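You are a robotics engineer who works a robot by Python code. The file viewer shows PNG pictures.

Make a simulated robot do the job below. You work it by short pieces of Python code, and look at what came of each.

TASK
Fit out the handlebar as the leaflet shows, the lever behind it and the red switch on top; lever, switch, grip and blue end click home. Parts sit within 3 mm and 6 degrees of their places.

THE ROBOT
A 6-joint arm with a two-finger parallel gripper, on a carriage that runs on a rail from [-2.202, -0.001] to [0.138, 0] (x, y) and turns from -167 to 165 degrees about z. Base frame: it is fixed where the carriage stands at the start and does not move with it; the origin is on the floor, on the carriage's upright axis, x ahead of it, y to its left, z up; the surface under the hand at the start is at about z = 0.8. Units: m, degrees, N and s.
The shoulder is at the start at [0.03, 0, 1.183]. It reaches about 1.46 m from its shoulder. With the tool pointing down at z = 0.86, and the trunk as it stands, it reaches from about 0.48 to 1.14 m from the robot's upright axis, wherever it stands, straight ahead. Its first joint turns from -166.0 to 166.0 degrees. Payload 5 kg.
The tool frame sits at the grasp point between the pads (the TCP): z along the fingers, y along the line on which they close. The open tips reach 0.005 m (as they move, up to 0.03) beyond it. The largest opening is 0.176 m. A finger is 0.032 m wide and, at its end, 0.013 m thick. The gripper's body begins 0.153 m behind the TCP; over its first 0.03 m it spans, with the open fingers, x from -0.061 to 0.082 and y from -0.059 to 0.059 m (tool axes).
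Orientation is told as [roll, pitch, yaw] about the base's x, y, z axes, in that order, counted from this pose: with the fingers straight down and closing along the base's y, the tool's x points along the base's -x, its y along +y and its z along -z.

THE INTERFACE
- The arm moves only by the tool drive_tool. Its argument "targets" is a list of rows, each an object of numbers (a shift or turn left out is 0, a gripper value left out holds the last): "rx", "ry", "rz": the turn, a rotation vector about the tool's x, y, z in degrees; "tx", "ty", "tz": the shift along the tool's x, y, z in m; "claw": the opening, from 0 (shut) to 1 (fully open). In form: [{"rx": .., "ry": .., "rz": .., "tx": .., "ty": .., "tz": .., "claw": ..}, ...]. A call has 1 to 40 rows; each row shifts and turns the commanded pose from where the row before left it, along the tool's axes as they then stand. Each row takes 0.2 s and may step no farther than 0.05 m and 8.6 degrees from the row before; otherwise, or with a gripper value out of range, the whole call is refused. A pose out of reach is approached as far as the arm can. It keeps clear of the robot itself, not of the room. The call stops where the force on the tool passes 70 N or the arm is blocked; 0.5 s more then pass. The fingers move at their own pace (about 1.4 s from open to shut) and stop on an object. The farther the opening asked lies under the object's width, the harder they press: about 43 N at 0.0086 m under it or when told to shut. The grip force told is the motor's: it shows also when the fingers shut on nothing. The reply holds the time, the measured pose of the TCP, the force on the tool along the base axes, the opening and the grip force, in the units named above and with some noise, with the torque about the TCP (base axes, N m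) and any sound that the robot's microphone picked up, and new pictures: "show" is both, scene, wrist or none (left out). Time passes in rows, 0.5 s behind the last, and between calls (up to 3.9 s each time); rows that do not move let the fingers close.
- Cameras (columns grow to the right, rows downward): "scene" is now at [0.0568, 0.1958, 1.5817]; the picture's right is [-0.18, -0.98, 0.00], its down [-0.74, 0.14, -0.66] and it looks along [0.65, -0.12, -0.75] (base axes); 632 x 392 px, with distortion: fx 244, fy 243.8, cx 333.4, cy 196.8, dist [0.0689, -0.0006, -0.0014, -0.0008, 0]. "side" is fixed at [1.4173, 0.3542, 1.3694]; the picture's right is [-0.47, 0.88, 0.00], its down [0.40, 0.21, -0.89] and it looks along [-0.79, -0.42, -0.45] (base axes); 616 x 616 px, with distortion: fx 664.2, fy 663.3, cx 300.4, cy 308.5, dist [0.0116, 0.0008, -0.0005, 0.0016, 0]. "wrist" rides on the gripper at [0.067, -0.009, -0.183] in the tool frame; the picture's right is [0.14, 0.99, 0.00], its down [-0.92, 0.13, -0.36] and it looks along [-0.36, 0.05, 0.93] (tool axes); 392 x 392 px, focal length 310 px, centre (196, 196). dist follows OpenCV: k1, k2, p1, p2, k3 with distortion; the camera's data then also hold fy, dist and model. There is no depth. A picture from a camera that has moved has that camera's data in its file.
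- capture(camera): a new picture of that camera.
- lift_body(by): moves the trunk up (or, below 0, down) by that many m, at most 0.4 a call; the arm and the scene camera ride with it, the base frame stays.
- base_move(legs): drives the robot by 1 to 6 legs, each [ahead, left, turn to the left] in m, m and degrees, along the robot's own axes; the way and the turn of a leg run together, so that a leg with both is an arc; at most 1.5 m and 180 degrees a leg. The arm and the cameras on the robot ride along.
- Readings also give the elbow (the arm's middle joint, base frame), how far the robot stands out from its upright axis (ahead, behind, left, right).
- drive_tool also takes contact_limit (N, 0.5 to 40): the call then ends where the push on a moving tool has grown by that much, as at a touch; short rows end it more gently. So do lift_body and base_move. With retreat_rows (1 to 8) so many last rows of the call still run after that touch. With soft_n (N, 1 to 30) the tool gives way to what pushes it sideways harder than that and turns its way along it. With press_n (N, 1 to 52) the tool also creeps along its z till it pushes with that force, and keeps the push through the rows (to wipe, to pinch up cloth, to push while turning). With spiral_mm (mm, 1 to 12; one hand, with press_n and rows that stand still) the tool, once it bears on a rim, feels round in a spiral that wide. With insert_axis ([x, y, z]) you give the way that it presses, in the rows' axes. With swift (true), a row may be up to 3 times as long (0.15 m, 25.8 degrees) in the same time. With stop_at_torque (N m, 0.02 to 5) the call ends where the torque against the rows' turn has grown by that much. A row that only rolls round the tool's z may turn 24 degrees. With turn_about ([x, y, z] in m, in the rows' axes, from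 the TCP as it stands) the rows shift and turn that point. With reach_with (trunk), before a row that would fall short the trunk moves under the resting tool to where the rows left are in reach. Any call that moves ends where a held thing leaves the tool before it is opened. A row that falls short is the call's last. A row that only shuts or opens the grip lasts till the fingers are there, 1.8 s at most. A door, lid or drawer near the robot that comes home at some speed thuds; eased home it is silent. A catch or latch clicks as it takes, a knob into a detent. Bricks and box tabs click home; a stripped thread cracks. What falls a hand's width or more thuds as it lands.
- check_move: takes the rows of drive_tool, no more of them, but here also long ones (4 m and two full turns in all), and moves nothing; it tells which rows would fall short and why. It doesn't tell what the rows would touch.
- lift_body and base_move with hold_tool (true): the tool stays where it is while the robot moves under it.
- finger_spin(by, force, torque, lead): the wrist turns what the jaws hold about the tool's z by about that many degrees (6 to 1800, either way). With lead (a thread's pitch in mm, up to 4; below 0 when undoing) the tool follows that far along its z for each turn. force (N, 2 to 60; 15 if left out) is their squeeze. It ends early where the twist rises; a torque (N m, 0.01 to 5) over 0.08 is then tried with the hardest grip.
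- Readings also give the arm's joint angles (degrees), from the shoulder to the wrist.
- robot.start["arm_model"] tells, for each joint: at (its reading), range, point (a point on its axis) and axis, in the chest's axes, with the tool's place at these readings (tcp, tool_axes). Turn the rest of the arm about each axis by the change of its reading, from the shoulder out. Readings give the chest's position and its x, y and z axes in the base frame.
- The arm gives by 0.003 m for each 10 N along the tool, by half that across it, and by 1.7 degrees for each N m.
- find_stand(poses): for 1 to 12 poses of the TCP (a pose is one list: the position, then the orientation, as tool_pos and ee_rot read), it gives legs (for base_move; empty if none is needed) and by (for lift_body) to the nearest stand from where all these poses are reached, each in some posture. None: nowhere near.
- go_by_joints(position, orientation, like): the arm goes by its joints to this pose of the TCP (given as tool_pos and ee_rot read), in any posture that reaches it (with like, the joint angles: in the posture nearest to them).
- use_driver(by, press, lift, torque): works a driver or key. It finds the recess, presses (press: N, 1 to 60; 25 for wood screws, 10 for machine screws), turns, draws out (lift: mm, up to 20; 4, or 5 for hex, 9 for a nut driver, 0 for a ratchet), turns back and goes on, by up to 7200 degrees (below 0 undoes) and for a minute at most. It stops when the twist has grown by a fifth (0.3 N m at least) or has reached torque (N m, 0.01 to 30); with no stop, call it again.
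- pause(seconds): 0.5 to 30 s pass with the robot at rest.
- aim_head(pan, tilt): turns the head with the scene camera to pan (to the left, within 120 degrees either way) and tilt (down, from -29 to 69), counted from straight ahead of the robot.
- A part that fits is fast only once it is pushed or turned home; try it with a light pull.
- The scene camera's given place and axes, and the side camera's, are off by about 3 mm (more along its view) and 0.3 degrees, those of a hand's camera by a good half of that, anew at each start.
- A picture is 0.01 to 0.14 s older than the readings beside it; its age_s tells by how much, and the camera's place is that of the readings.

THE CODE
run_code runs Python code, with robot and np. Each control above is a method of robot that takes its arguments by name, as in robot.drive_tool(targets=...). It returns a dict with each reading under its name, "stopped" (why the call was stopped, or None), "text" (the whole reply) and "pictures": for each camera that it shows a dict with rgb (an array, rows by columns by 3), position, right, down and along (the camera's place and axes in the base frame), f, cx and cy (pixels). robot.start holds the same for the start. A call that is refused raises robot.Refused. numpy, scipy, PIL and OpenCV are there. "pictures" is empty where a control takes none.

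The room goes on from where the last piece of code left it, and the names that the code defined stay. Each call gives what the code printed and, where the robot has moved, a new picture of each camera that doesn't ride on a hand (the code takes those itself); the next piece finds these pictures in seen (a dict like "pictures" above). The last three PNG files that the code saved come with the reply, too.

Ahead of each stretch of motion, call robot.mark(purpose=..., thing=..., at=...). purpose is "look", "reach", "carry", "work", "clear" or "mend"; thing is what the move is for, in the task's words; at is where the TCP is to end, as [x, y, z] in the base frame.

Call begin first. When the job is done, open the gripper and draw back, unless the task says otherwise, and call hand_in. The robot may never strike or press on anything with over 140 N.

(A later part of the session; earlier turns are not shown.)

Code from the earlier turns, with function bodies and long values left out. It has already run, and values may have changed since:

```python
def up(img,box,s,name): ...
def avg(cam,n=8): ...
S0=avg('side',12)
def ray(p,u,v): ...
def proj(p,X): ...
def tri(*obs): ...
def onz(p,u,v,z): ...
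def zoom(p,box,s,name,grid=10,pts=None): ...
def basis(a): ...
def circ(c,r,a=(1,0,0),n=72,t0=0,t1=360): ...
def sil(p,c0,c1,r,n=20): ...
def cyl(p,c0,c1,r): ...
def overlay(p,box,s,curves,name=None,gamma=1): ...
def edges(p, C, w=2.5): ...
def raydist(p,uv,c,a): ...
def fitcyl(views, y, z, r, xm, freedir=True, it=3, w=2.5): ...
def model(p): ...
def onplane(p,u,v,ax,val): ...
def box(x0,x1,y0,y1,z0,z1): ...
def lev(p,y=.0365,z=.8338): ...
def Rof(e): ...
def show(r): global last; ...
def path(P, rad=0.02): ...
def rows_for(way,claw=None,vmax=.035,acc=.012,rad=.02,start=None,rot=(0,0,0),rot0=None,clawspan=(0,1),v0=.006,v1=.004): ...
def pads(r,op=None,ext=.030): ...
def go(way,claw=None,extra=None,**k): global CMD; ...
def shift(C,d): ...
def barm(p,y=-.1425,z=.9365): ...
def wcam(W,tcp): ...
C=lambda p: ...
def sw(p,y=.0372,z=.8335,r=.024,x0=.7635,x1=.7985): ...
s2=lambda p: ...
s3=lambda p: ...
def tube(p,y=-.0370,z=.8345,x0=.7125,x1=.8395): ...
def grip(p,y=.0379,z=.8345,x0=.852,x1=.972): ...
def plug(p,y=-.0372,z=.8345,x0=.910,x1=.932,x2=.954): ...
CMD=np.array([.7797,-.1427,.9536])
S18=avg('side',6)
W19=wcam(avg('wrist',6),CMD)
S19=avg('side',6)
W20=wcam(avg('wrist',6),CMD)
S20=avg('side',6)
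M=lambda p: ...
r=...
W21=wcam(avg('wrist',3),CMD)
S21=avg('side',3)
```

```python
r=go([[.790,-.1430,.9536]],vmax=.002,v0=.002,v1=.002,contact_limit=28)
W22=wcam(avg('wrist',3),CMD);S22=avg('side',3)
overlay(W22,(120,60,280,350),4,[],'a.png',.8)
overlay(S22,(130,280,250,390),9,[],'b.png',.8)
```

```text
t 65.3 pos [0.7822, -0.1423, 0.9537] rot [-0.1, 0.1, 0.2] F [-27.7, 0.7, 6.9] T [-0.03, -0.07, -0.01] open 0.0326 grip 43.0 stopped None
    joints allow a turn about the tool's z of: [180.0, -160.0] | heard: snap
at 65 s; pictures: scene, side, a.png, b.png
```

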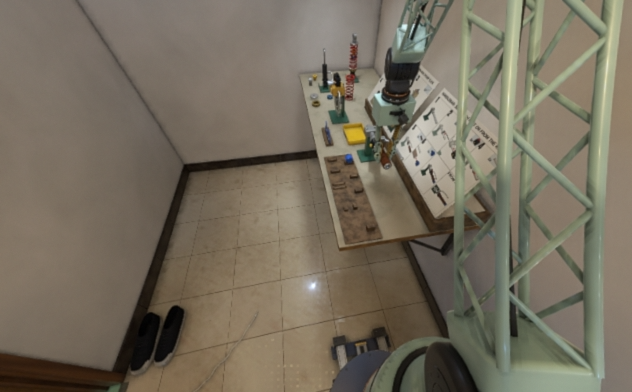

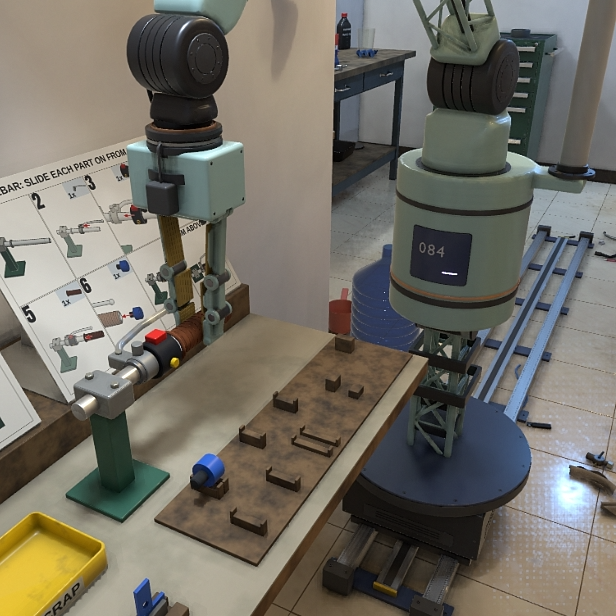

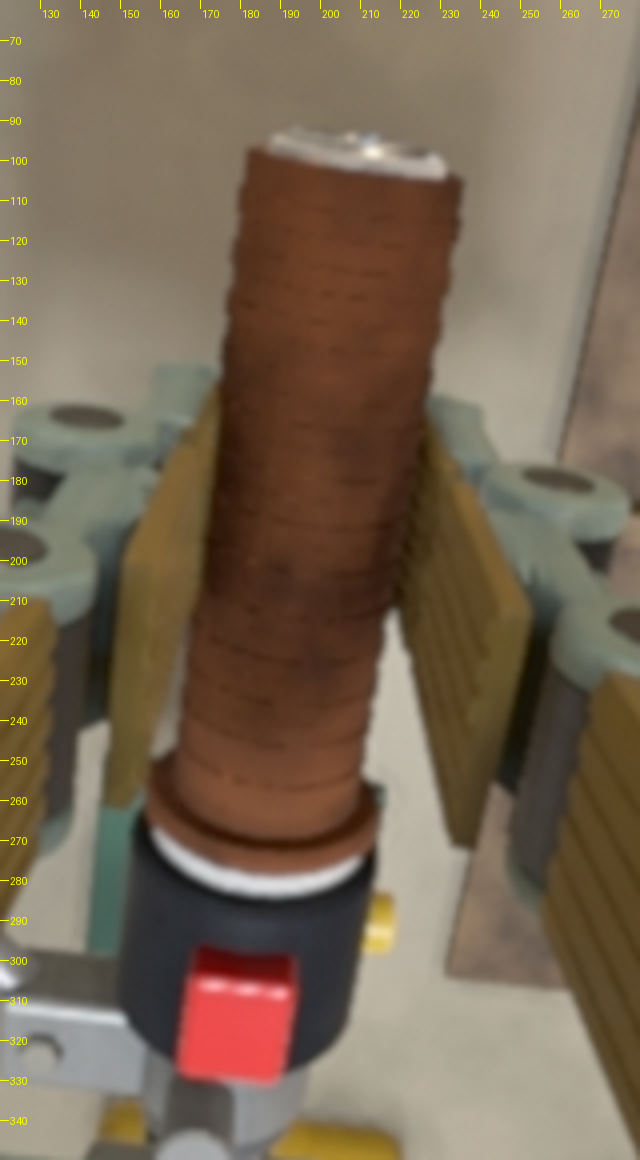

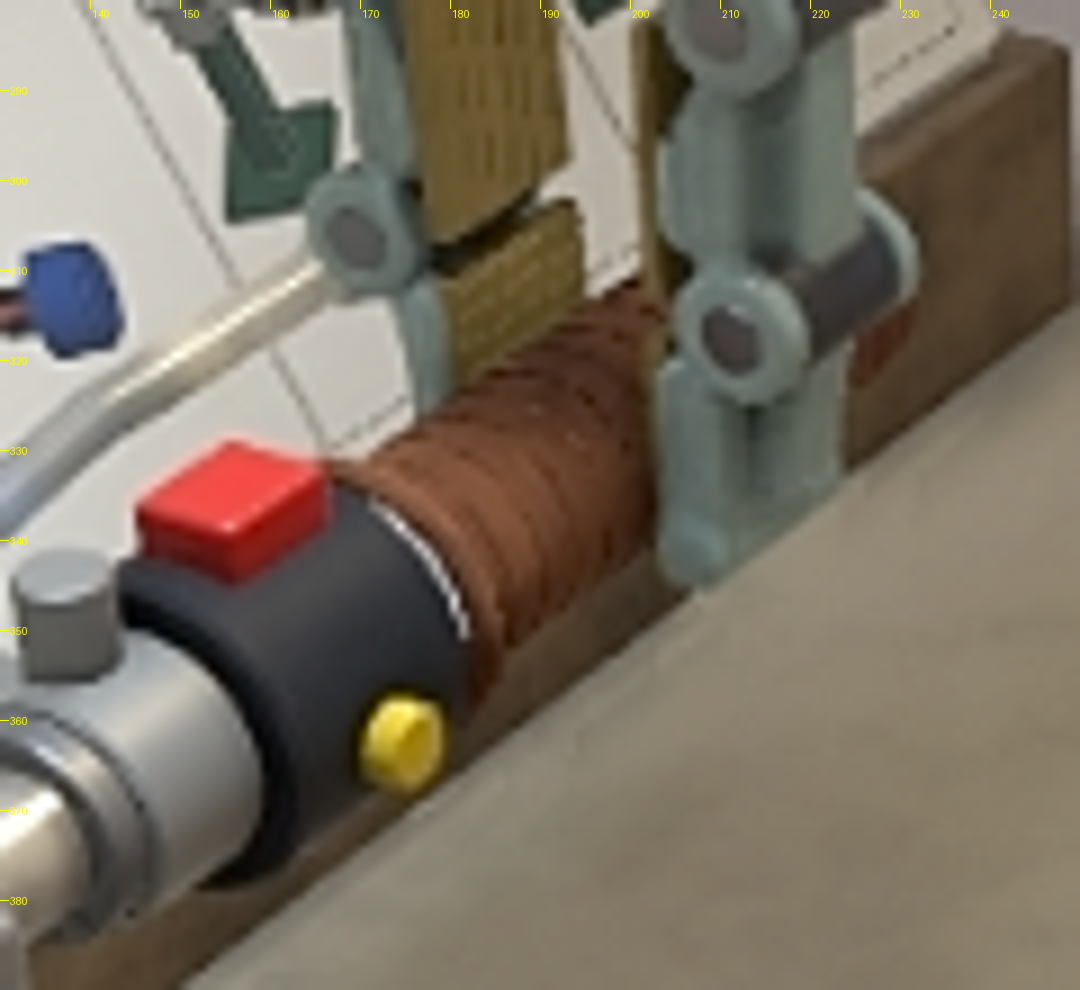

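```python
r=show(robot.drive_tool(targets=[{'tx':.004},{'tx':.004},{'tx':.002},{},{}]));CMD=CMD+[-.010,0,0]
W23=wcam(avg('wrist',3),CMD);S23=avg('side',3)
overlay(W23,(120,60,280,350),4,[],'a.png',.8)
overlay(S23,(130,280,250,390),9,[],'b.png',.8)
```

```text
t 66.5 pos [0.7804, -0.142, 0.9537] rot [-0.3, -0.2, 0.1] F [-0.1, -2.7, 3.2] T [-0.04, 0.14, 0.06] open 0.0326 grip 42.9 stopped None
    mean force: [0.29, -2.11, 2.57] | joints allow a turn about the tool's z of: [180.0, -160.0]
at 67 s; pictures: scene, side, a.png, b.png
```

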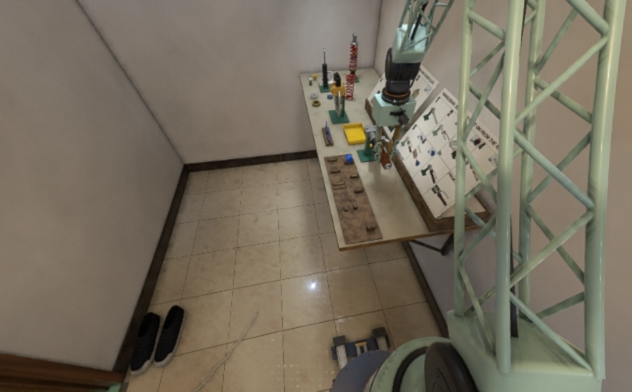

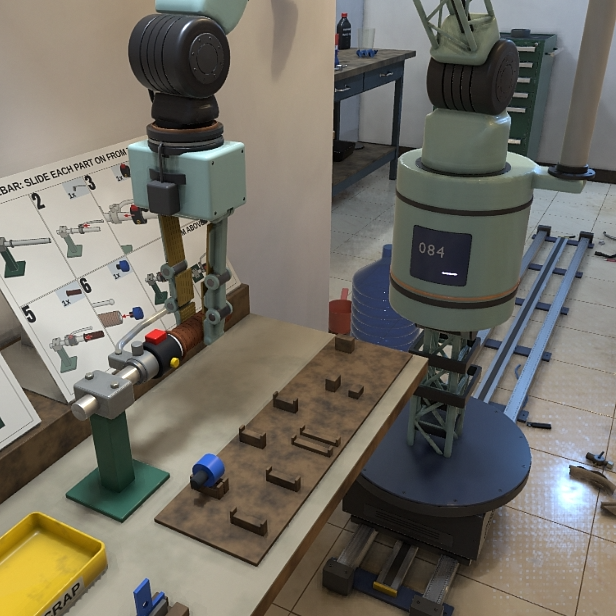

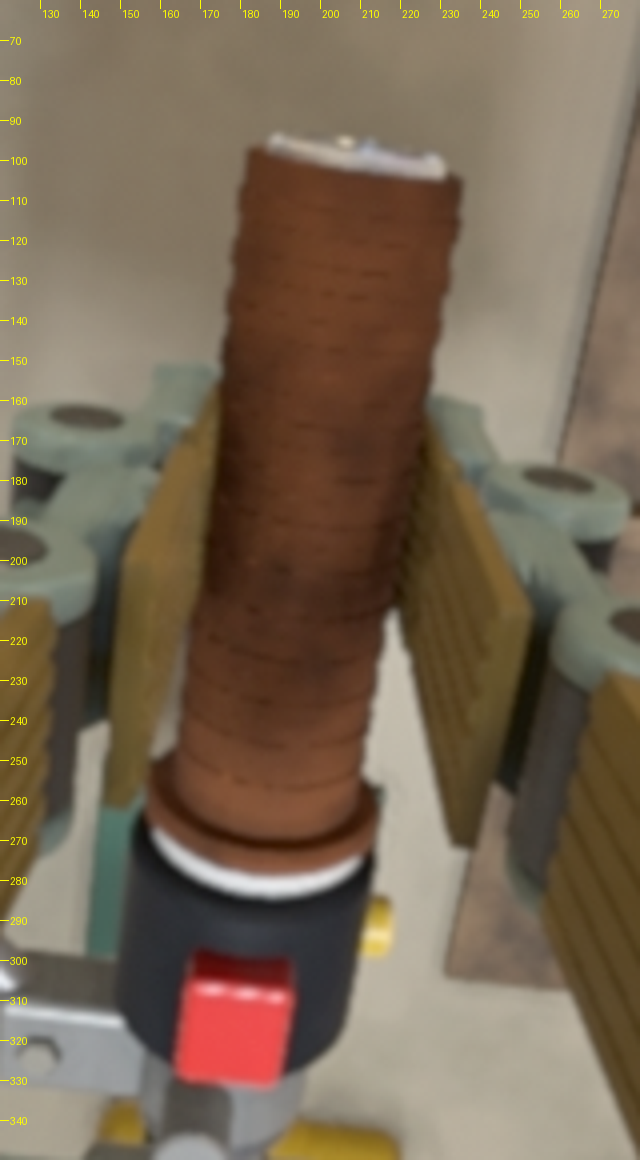

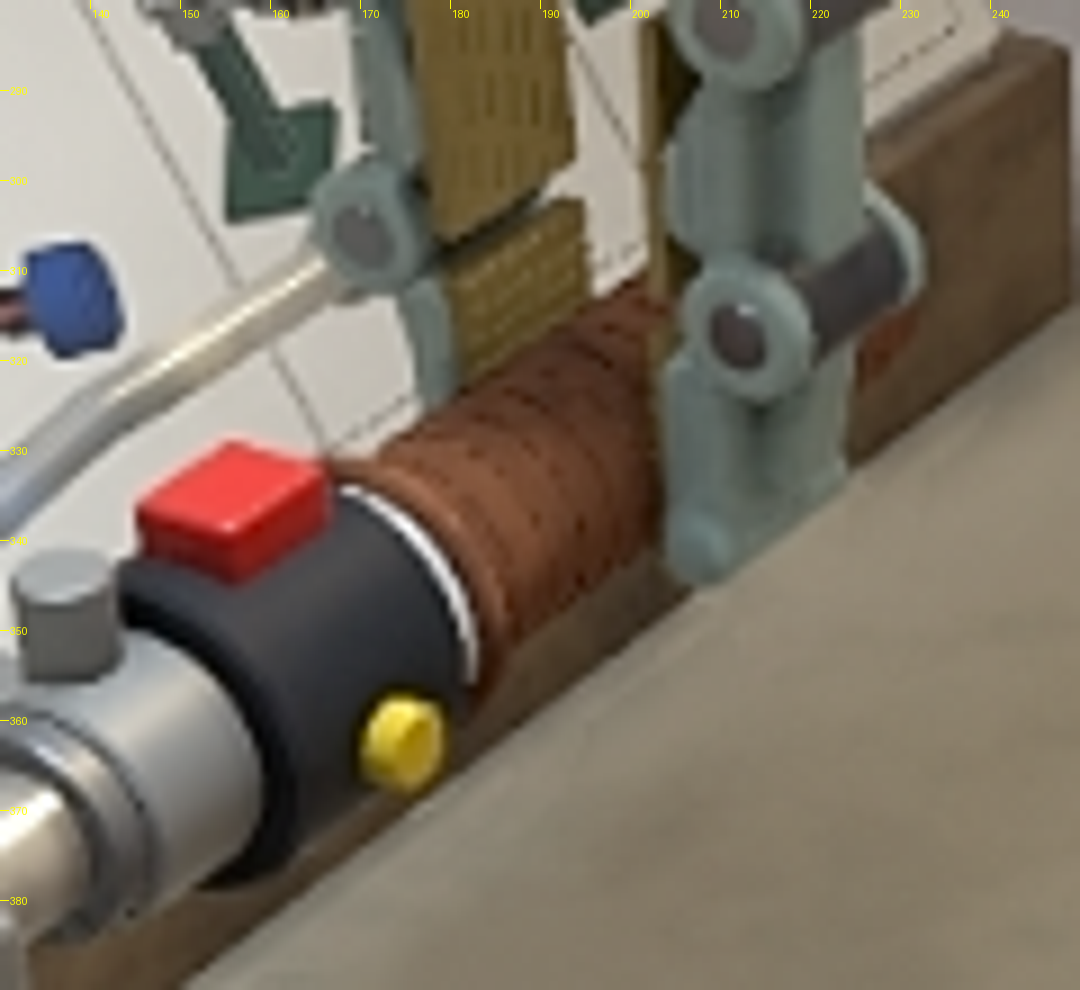

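```python
print('post top',onplane(S0,219.6,488,0,.9279),onplane(S0,228.7,478,0,.9079))
r=show(robot.drive_tool(targets=[{'tx':-.0024,'ty':-.0003,'tz':-.0005},{},{}]));CMD=CMD+[.0024,-.0003,.0005]
robot.mark(purpose='clear',thing='grip',at=[.7824,-.1433,1.01])
show(robot.drive_tool(targets=[{'claw':.285}]))
robot.mark(purpose='reach',thing='blue end',at=[.9125,-.0372,.856])
go([[CMD[0],CMD[1],1.03],[.9125,-.0372,1.01],[.9125,-.0372,.893]],rad=[.03,.05])
W24=wcam(avg('wrist',6),CMD);S24=avg('side',6)
M=lambda p:plug(p,-.0372,.8345,.910,.932,.948)
overlay(W24,(140,130,260,240),8,M(W24),'a.png',.7)
overlay(S24,(130,380,280,510),7,M(S24)+pads(dict(tool_pos=CMD,ee_rot=[0,0,0],opening=.052)),'b.png',.7)
overlay(W24,(0,0,392,392),2,[],'c.png',.8)
```

```text
post top [ 0.9279 -0.0172  0.8207] [ 0.9079 -0.0176  0.8204]
t 67.2 pos [0.7824, -0.1431, 0.9528] rot [-0.2, -0.1, 0.1] F [-3.5, -0.3, 1.7] T [0.01, 0.02, 0.02] open 0.0326 grip 42.7 stopped None
    mean force: [-3.2, -0.46, 0.69] | joints allow a turn about the tool's z of: [180.0, -160.0]
t 68.4 pos [0.7824, -0.1432, 0.9529] rot [-0.2, -0.2, 0.1] F [0.0, -0.3, 0.0] T [0.01, -0.01, -0.01] open 0.0496 grip 0.1 stopped None
    mean force: [-0.06, -0.03, -0.01] | joints allow a turn about the tool's z of: [180.0, -160.0]
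t 71.5 pos [0.9124, -0.0351, 0.8908] rot [0.0, 0.0, 0.0] F [0.5, -0.7, 0.6] T [0.0, -0.04, -0.01] open 0.0496 grip 0.0 stopped None
    joints allow a turn about the tool's z of: [170.0, -170.0]
at 71 s; pictures: scene, side, a.png, b.png, c.png
```

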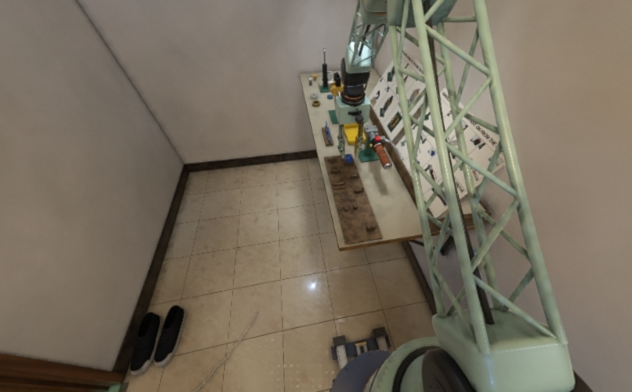

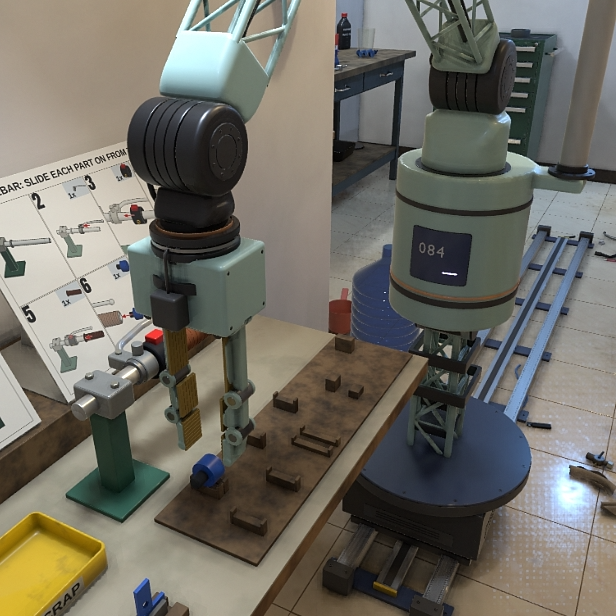

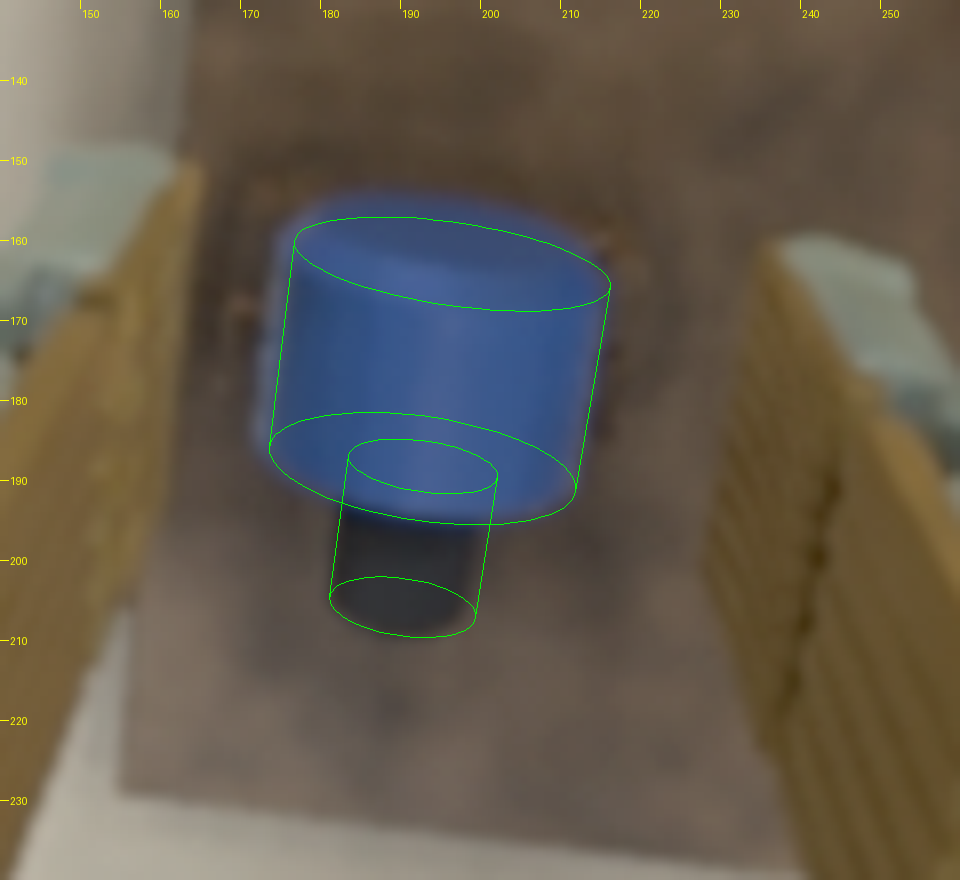

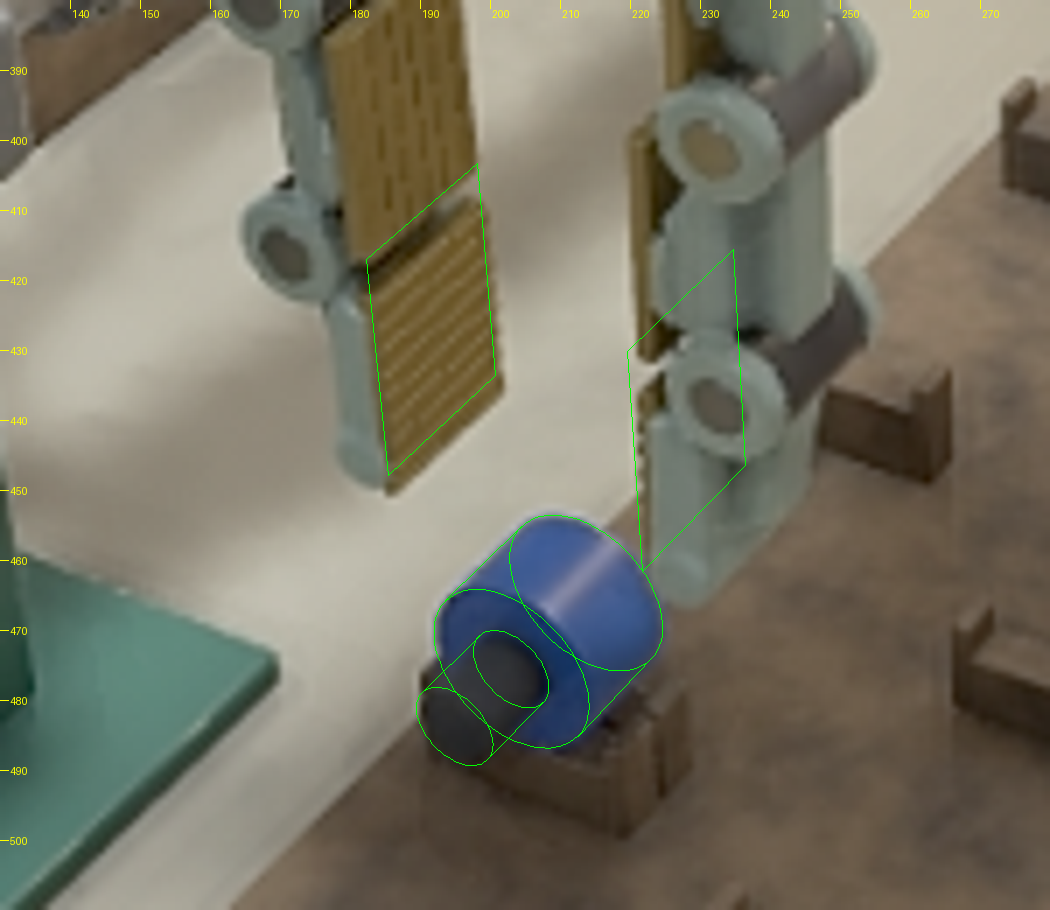

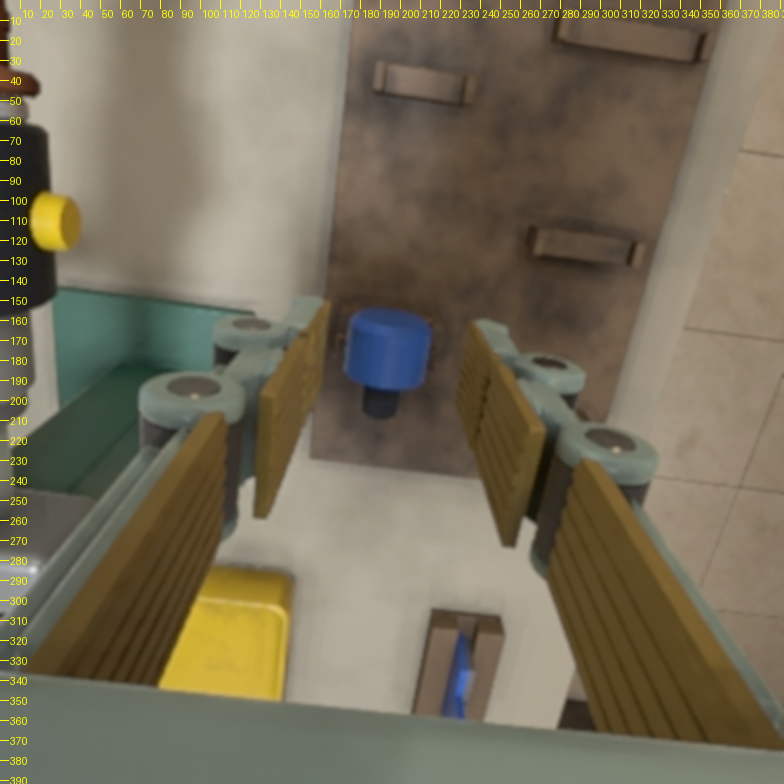

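```python
go([[.9128,-.0386,.857]],extra=[{'claw':.11}])
P25=CMD.copy()
W25=wcam(avg('wrist',6),CMD);S25=avg('side',6)
overlay(W25,(140,130,260,240),8,M(W25),'a.png',.7)
overlay(S25,(160,410,270,510),9,M(S25)+pads(dict(tool_pos=CMD,ee_rot=[0,0,0],opening=.033)),'b.png',.7)
```

```text
t 72.9 pos [0.9121, -0.038, 0.8554] rot [0.0, 0.0, 0.0] F [-0.4, -0.9, 0.1] T [0.01, 0.02, -0.06] open 0.0404 grip 42.4 stopped None
    joints allow a turn about the tool's z of: [170.0, -170.0]
at 73 s; pictures: scene, side, a.png, b.png
```

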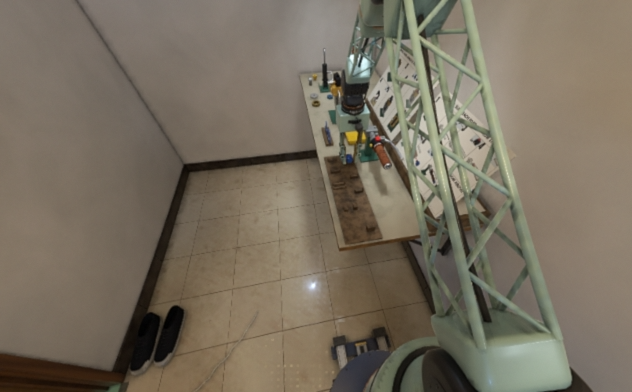

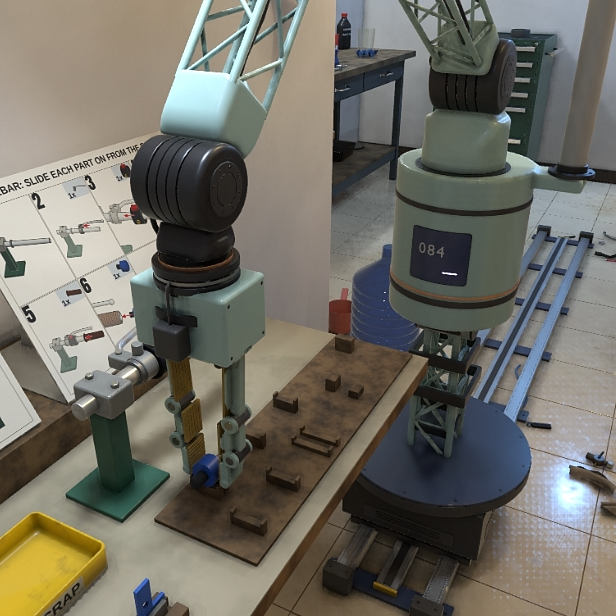

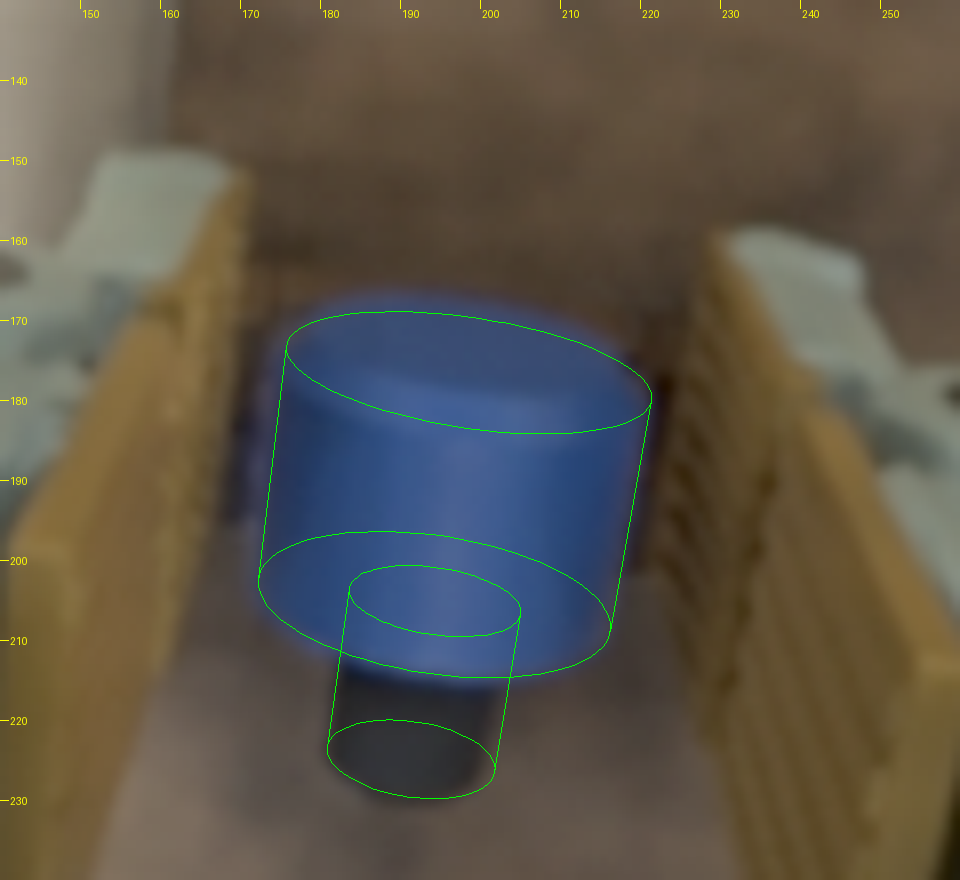

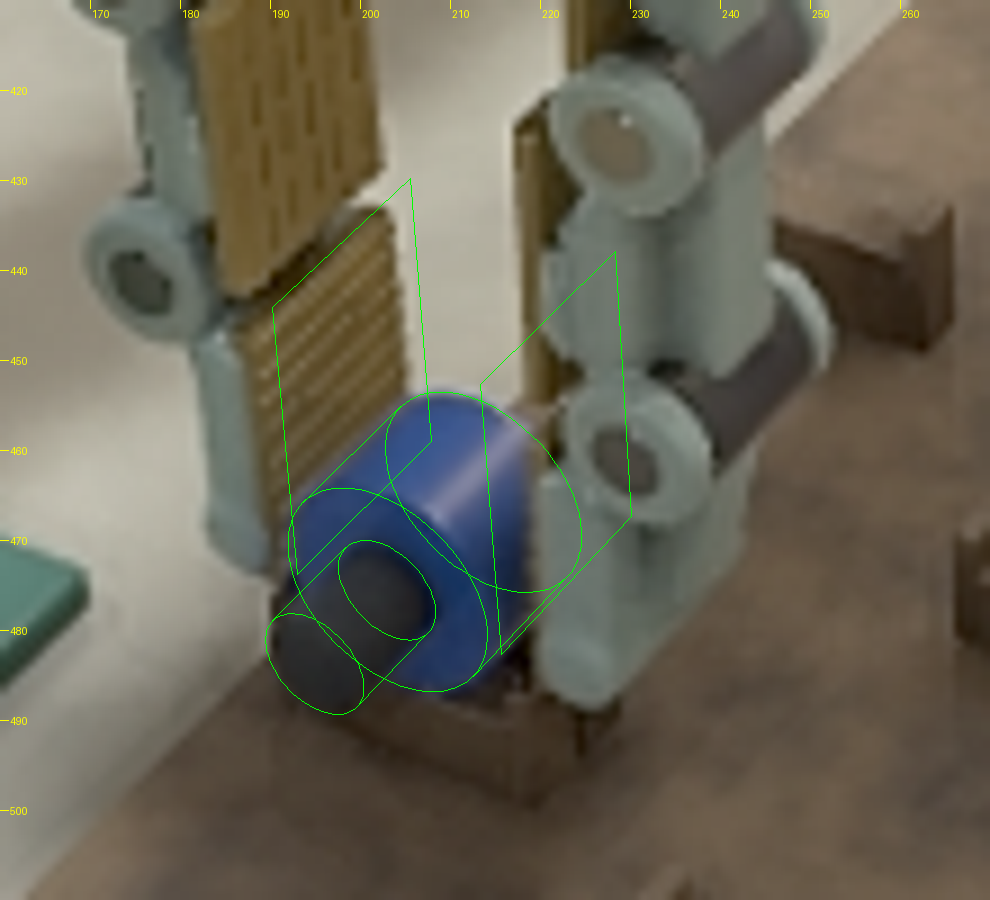

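```python
robot.mark(purpose='mend',thing='blue end',at=[.9128,-.0388,.8615])
show(robot.drive_tool(targets=[{'claw':.265},{'tz':-.0045,'ty':-.0002},{}, {'claw':.11}]));CMD=CMD+[0,-.0002,.0045]
P25=CMD.copy()
W25=wcam(avg('wrist',6),CMD);S25=avg('side',6)
overlay(W25,(140,130,260,240),8,M(W25),'a.png',.7)
overlay(S25,(160,410,270,510),9,M(S25)+pads(dict(tool_pos=CMD,ee_rot=[0,0,0],opening=.033)),'b.png',.7)
```

```text
t 74.8 pos [0.914, -0.0378, 0.8594] rot [0.0, 0.0, 0.0] F [-0.3, -0.8, -0.3] T [-0.01, 0.0, 0.03] open 0.0317 grip 42.5 stopped None
    mean force: [0.08, 0.24, -0.02] | joints allow a turn about the tool's z of: [170.0, -170.0]
at 75 s; pictures: scene, side, a.png, b.png
```

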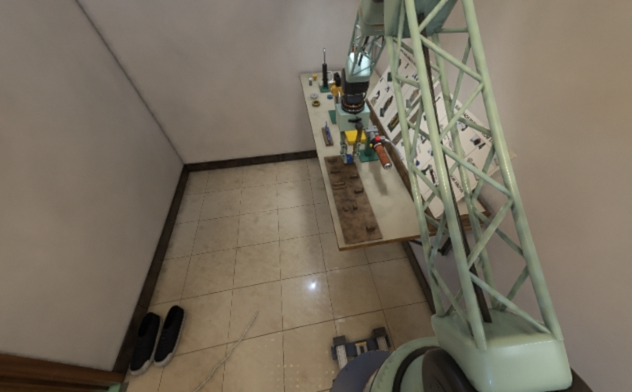

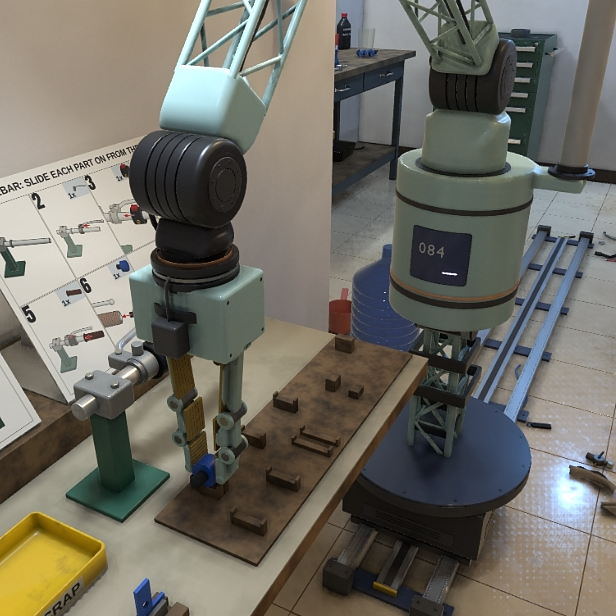

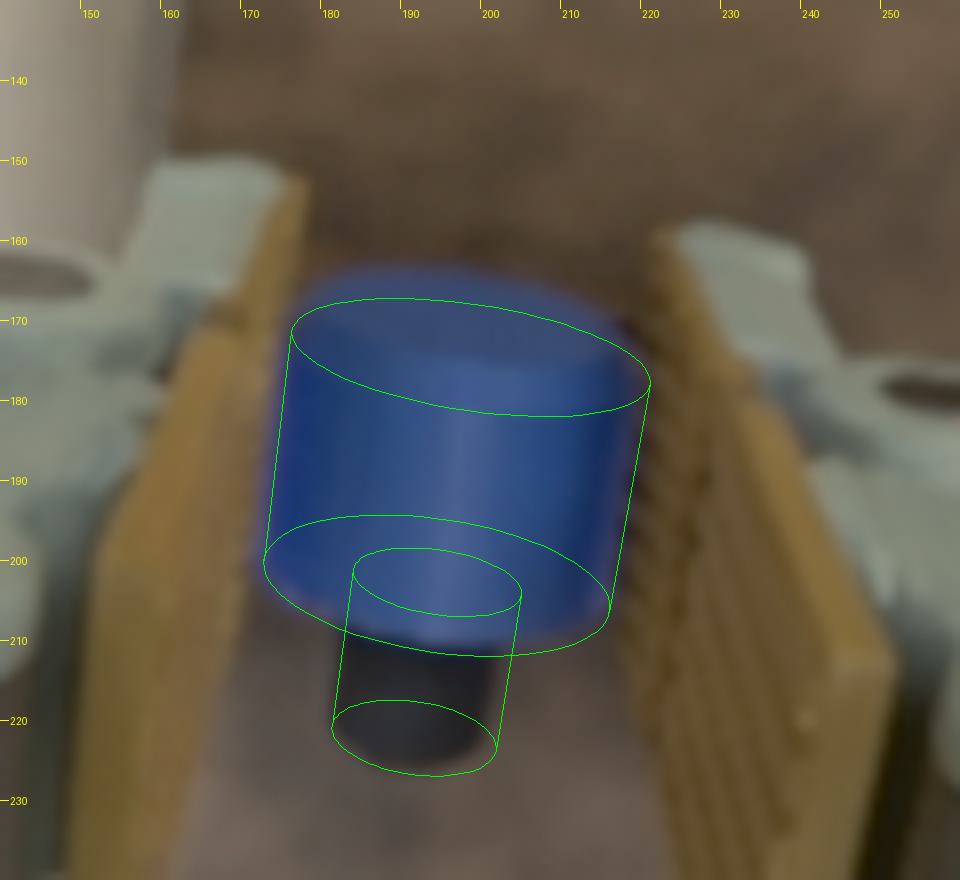

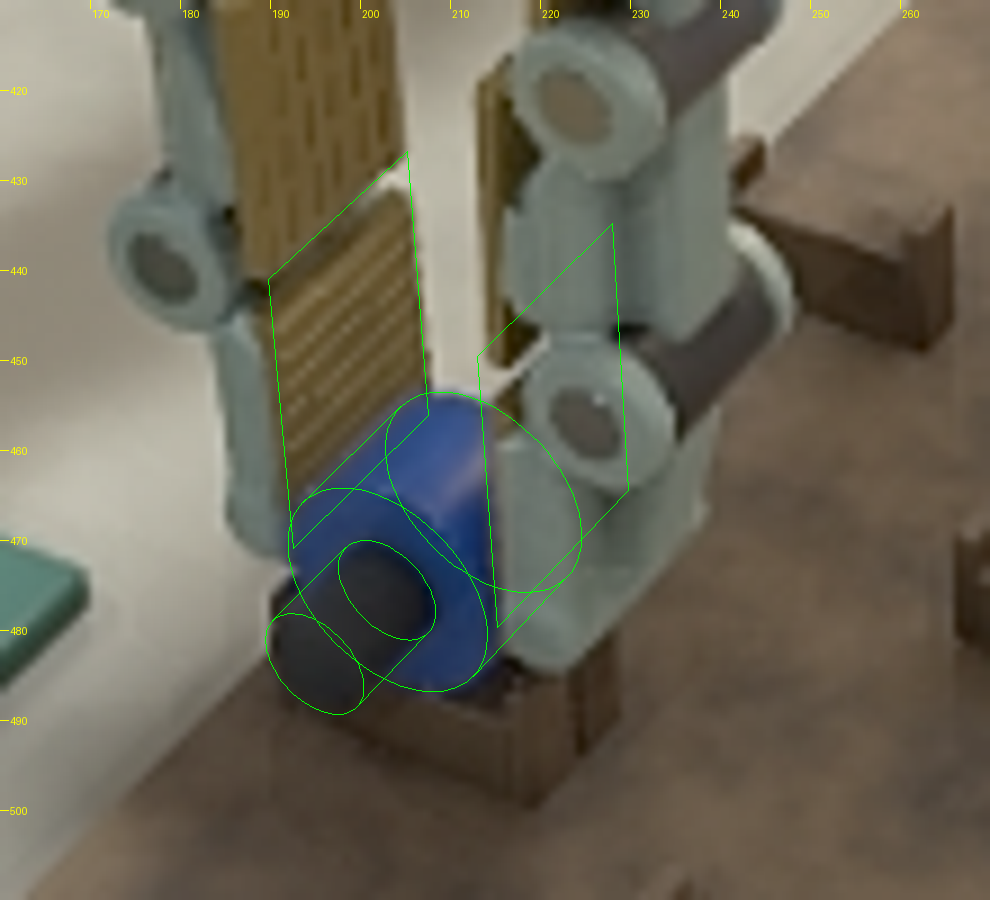

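```python
robot.mark(purpose='carry',thing='blue end',at=[.707,-.1426,.9622])
go([[CMD[0],CMD[1],.915],[.665,-.06,.956],[.657,-.1426,.9622],[.679,-.1426,.9622]],rad=[.04,.05,.02])
W26=wcam(avg('wrist',8),CMD);S26=avg('side',8)
print('grip',fitcyl([(S26,.74,.83,(0,1)),(W26,.735,.79,(0,1))],-.1420,.9375,.017,.73,freedir=False,w=2))
M=lambda p:plug(p,-.1423,.9377,.6735,.6955,.7125)+cyl(p,[.728,-.1423,.9375],[.84,-.1423,.9375],.017)+[circ([.724,-.1423,.9377],.0105)]
overlay(W26,(145,150,245,290),8,M(W26),'a.png',.7)
overlay(S26,(195,265,275,335),14,M(S26),'b.png',.7)
overlay(S26,(195,265,275,335),14,[],'c.png',.7)
```

```text
t 78.1 pos [0.6793, -0.1413, 0.9609] rot [0.0, 0.1, 0.0] F [-1.0, -0.2, -0.6] T [-0.01, -0.02, -0.02] open 0.0317 grip 42.5 stopped None
    joints allow a turn about the tool's z of: [180.0, -160.0]
grip (array([-0.1424,  0.9371,  0.0176,  0.    , -0.    ]), array([ 0.11,  0.09, -0.08, -0.03]), array([0.14, 0.29, 0.14, 0.11]))
at 78 s; pictures: scene, side, a.png, b.png, c.png
```

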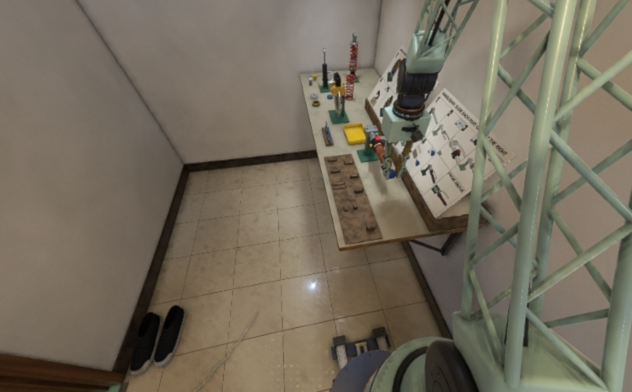

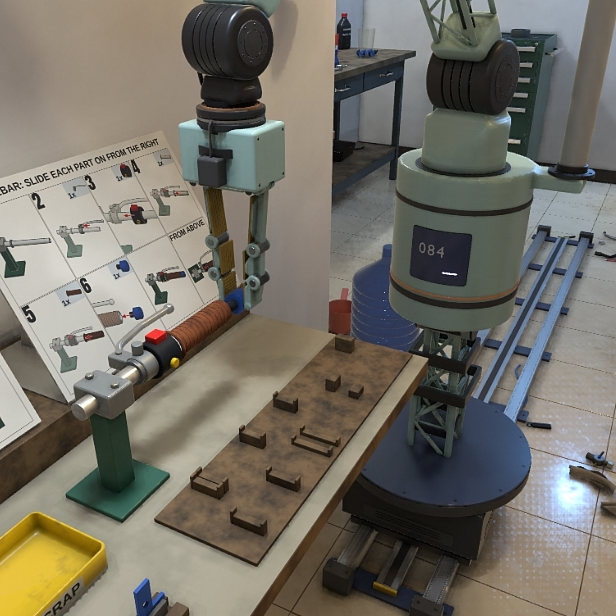

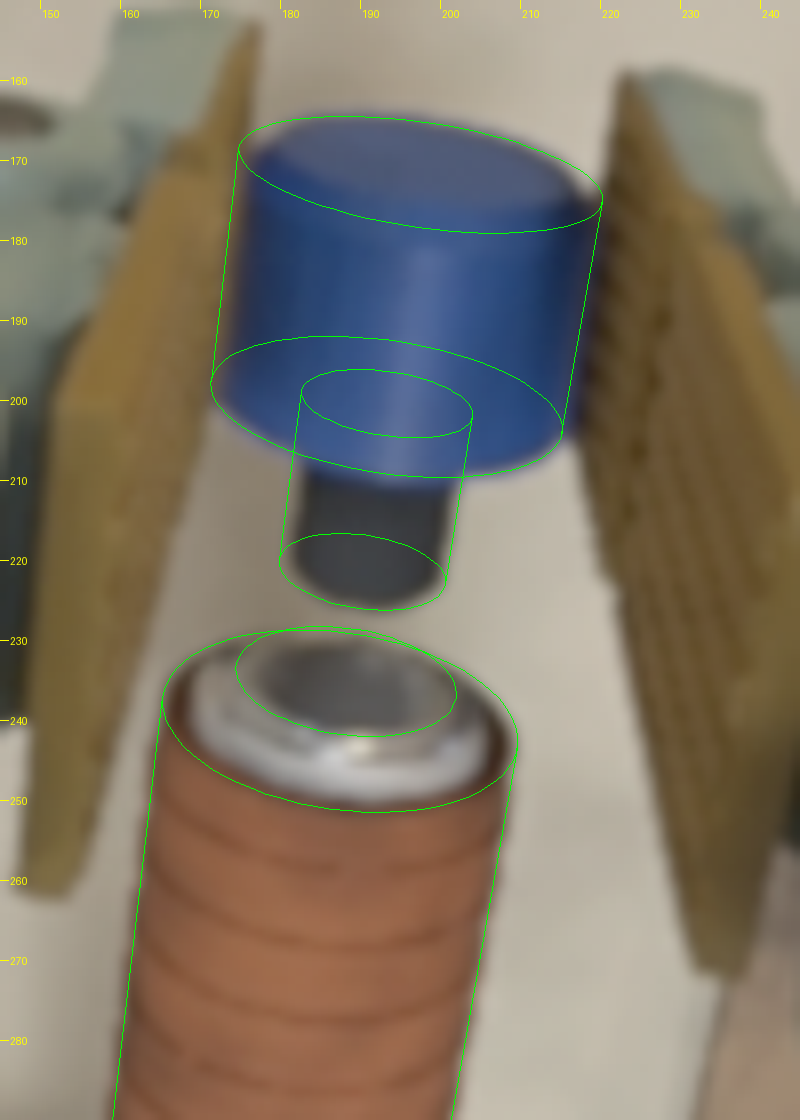

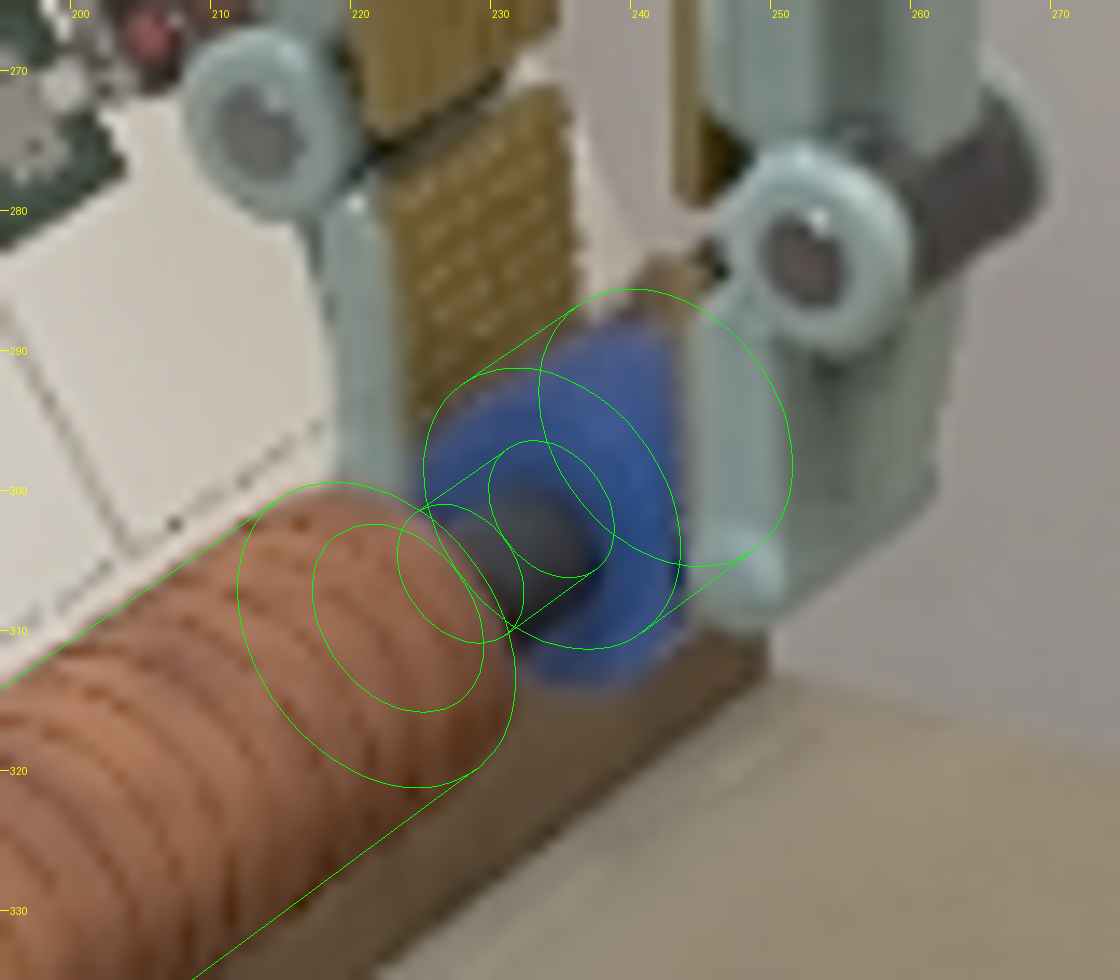

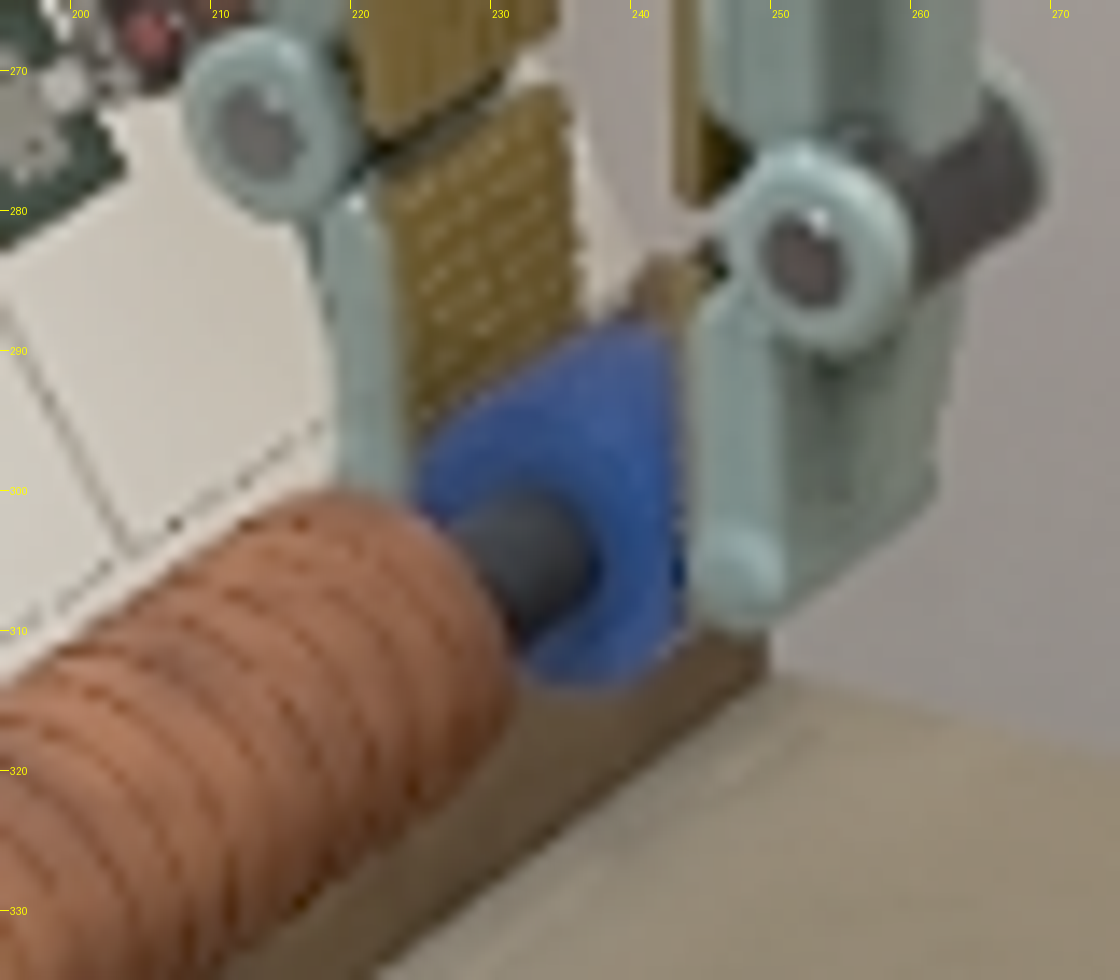

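```python
print('body',fitcyl([(S26,.682,.694,(0,)),(S26,.688,.696,(1,)),(W26,.679,.694,(0,1))],-.1417,.9347,.016,.69,freedir=False,w=1.5))
print('pin',fitcyl([(S26,.699,.705,(0,1)),(W26,.705,.711,(0,1))],-.1417,.9347,.007,.70,freedir=False,w=1.5))
M=lambda p:plug(p,-.1417,.9346,.6748,.6968,.7135)[:4]+cyl(p,[.6968,-.1417,.9346],[.7135,-.1417,.9346],.007)+[circ([.724,-.1426,.9377],.008),circ([.724,-.1426,.9377],.0105)]
overlay(W26,(155,155,235,260),10,M(W26),'a.png',.7)
overlay(S26,(210,280,260,325),20,M(S26),'b.png',.7)
```

```text
body (array([-0.1416,  0.9345,  0.0165, -0.    , -0.    ]), array([ 0.17,  0.17, -0.3 , -0.34]), array([0.16, 0.08, 0.22, 0.43]))
pin (array([-0.1419,  0.9345,  0.0074,  0.    , -0.    ]), array([ 0.14,  0.16, -0.14, -0.13]), array([0.15, 0.06, 0.04, 0.05]))
at 78 s; pictures: a.png, b.png
```

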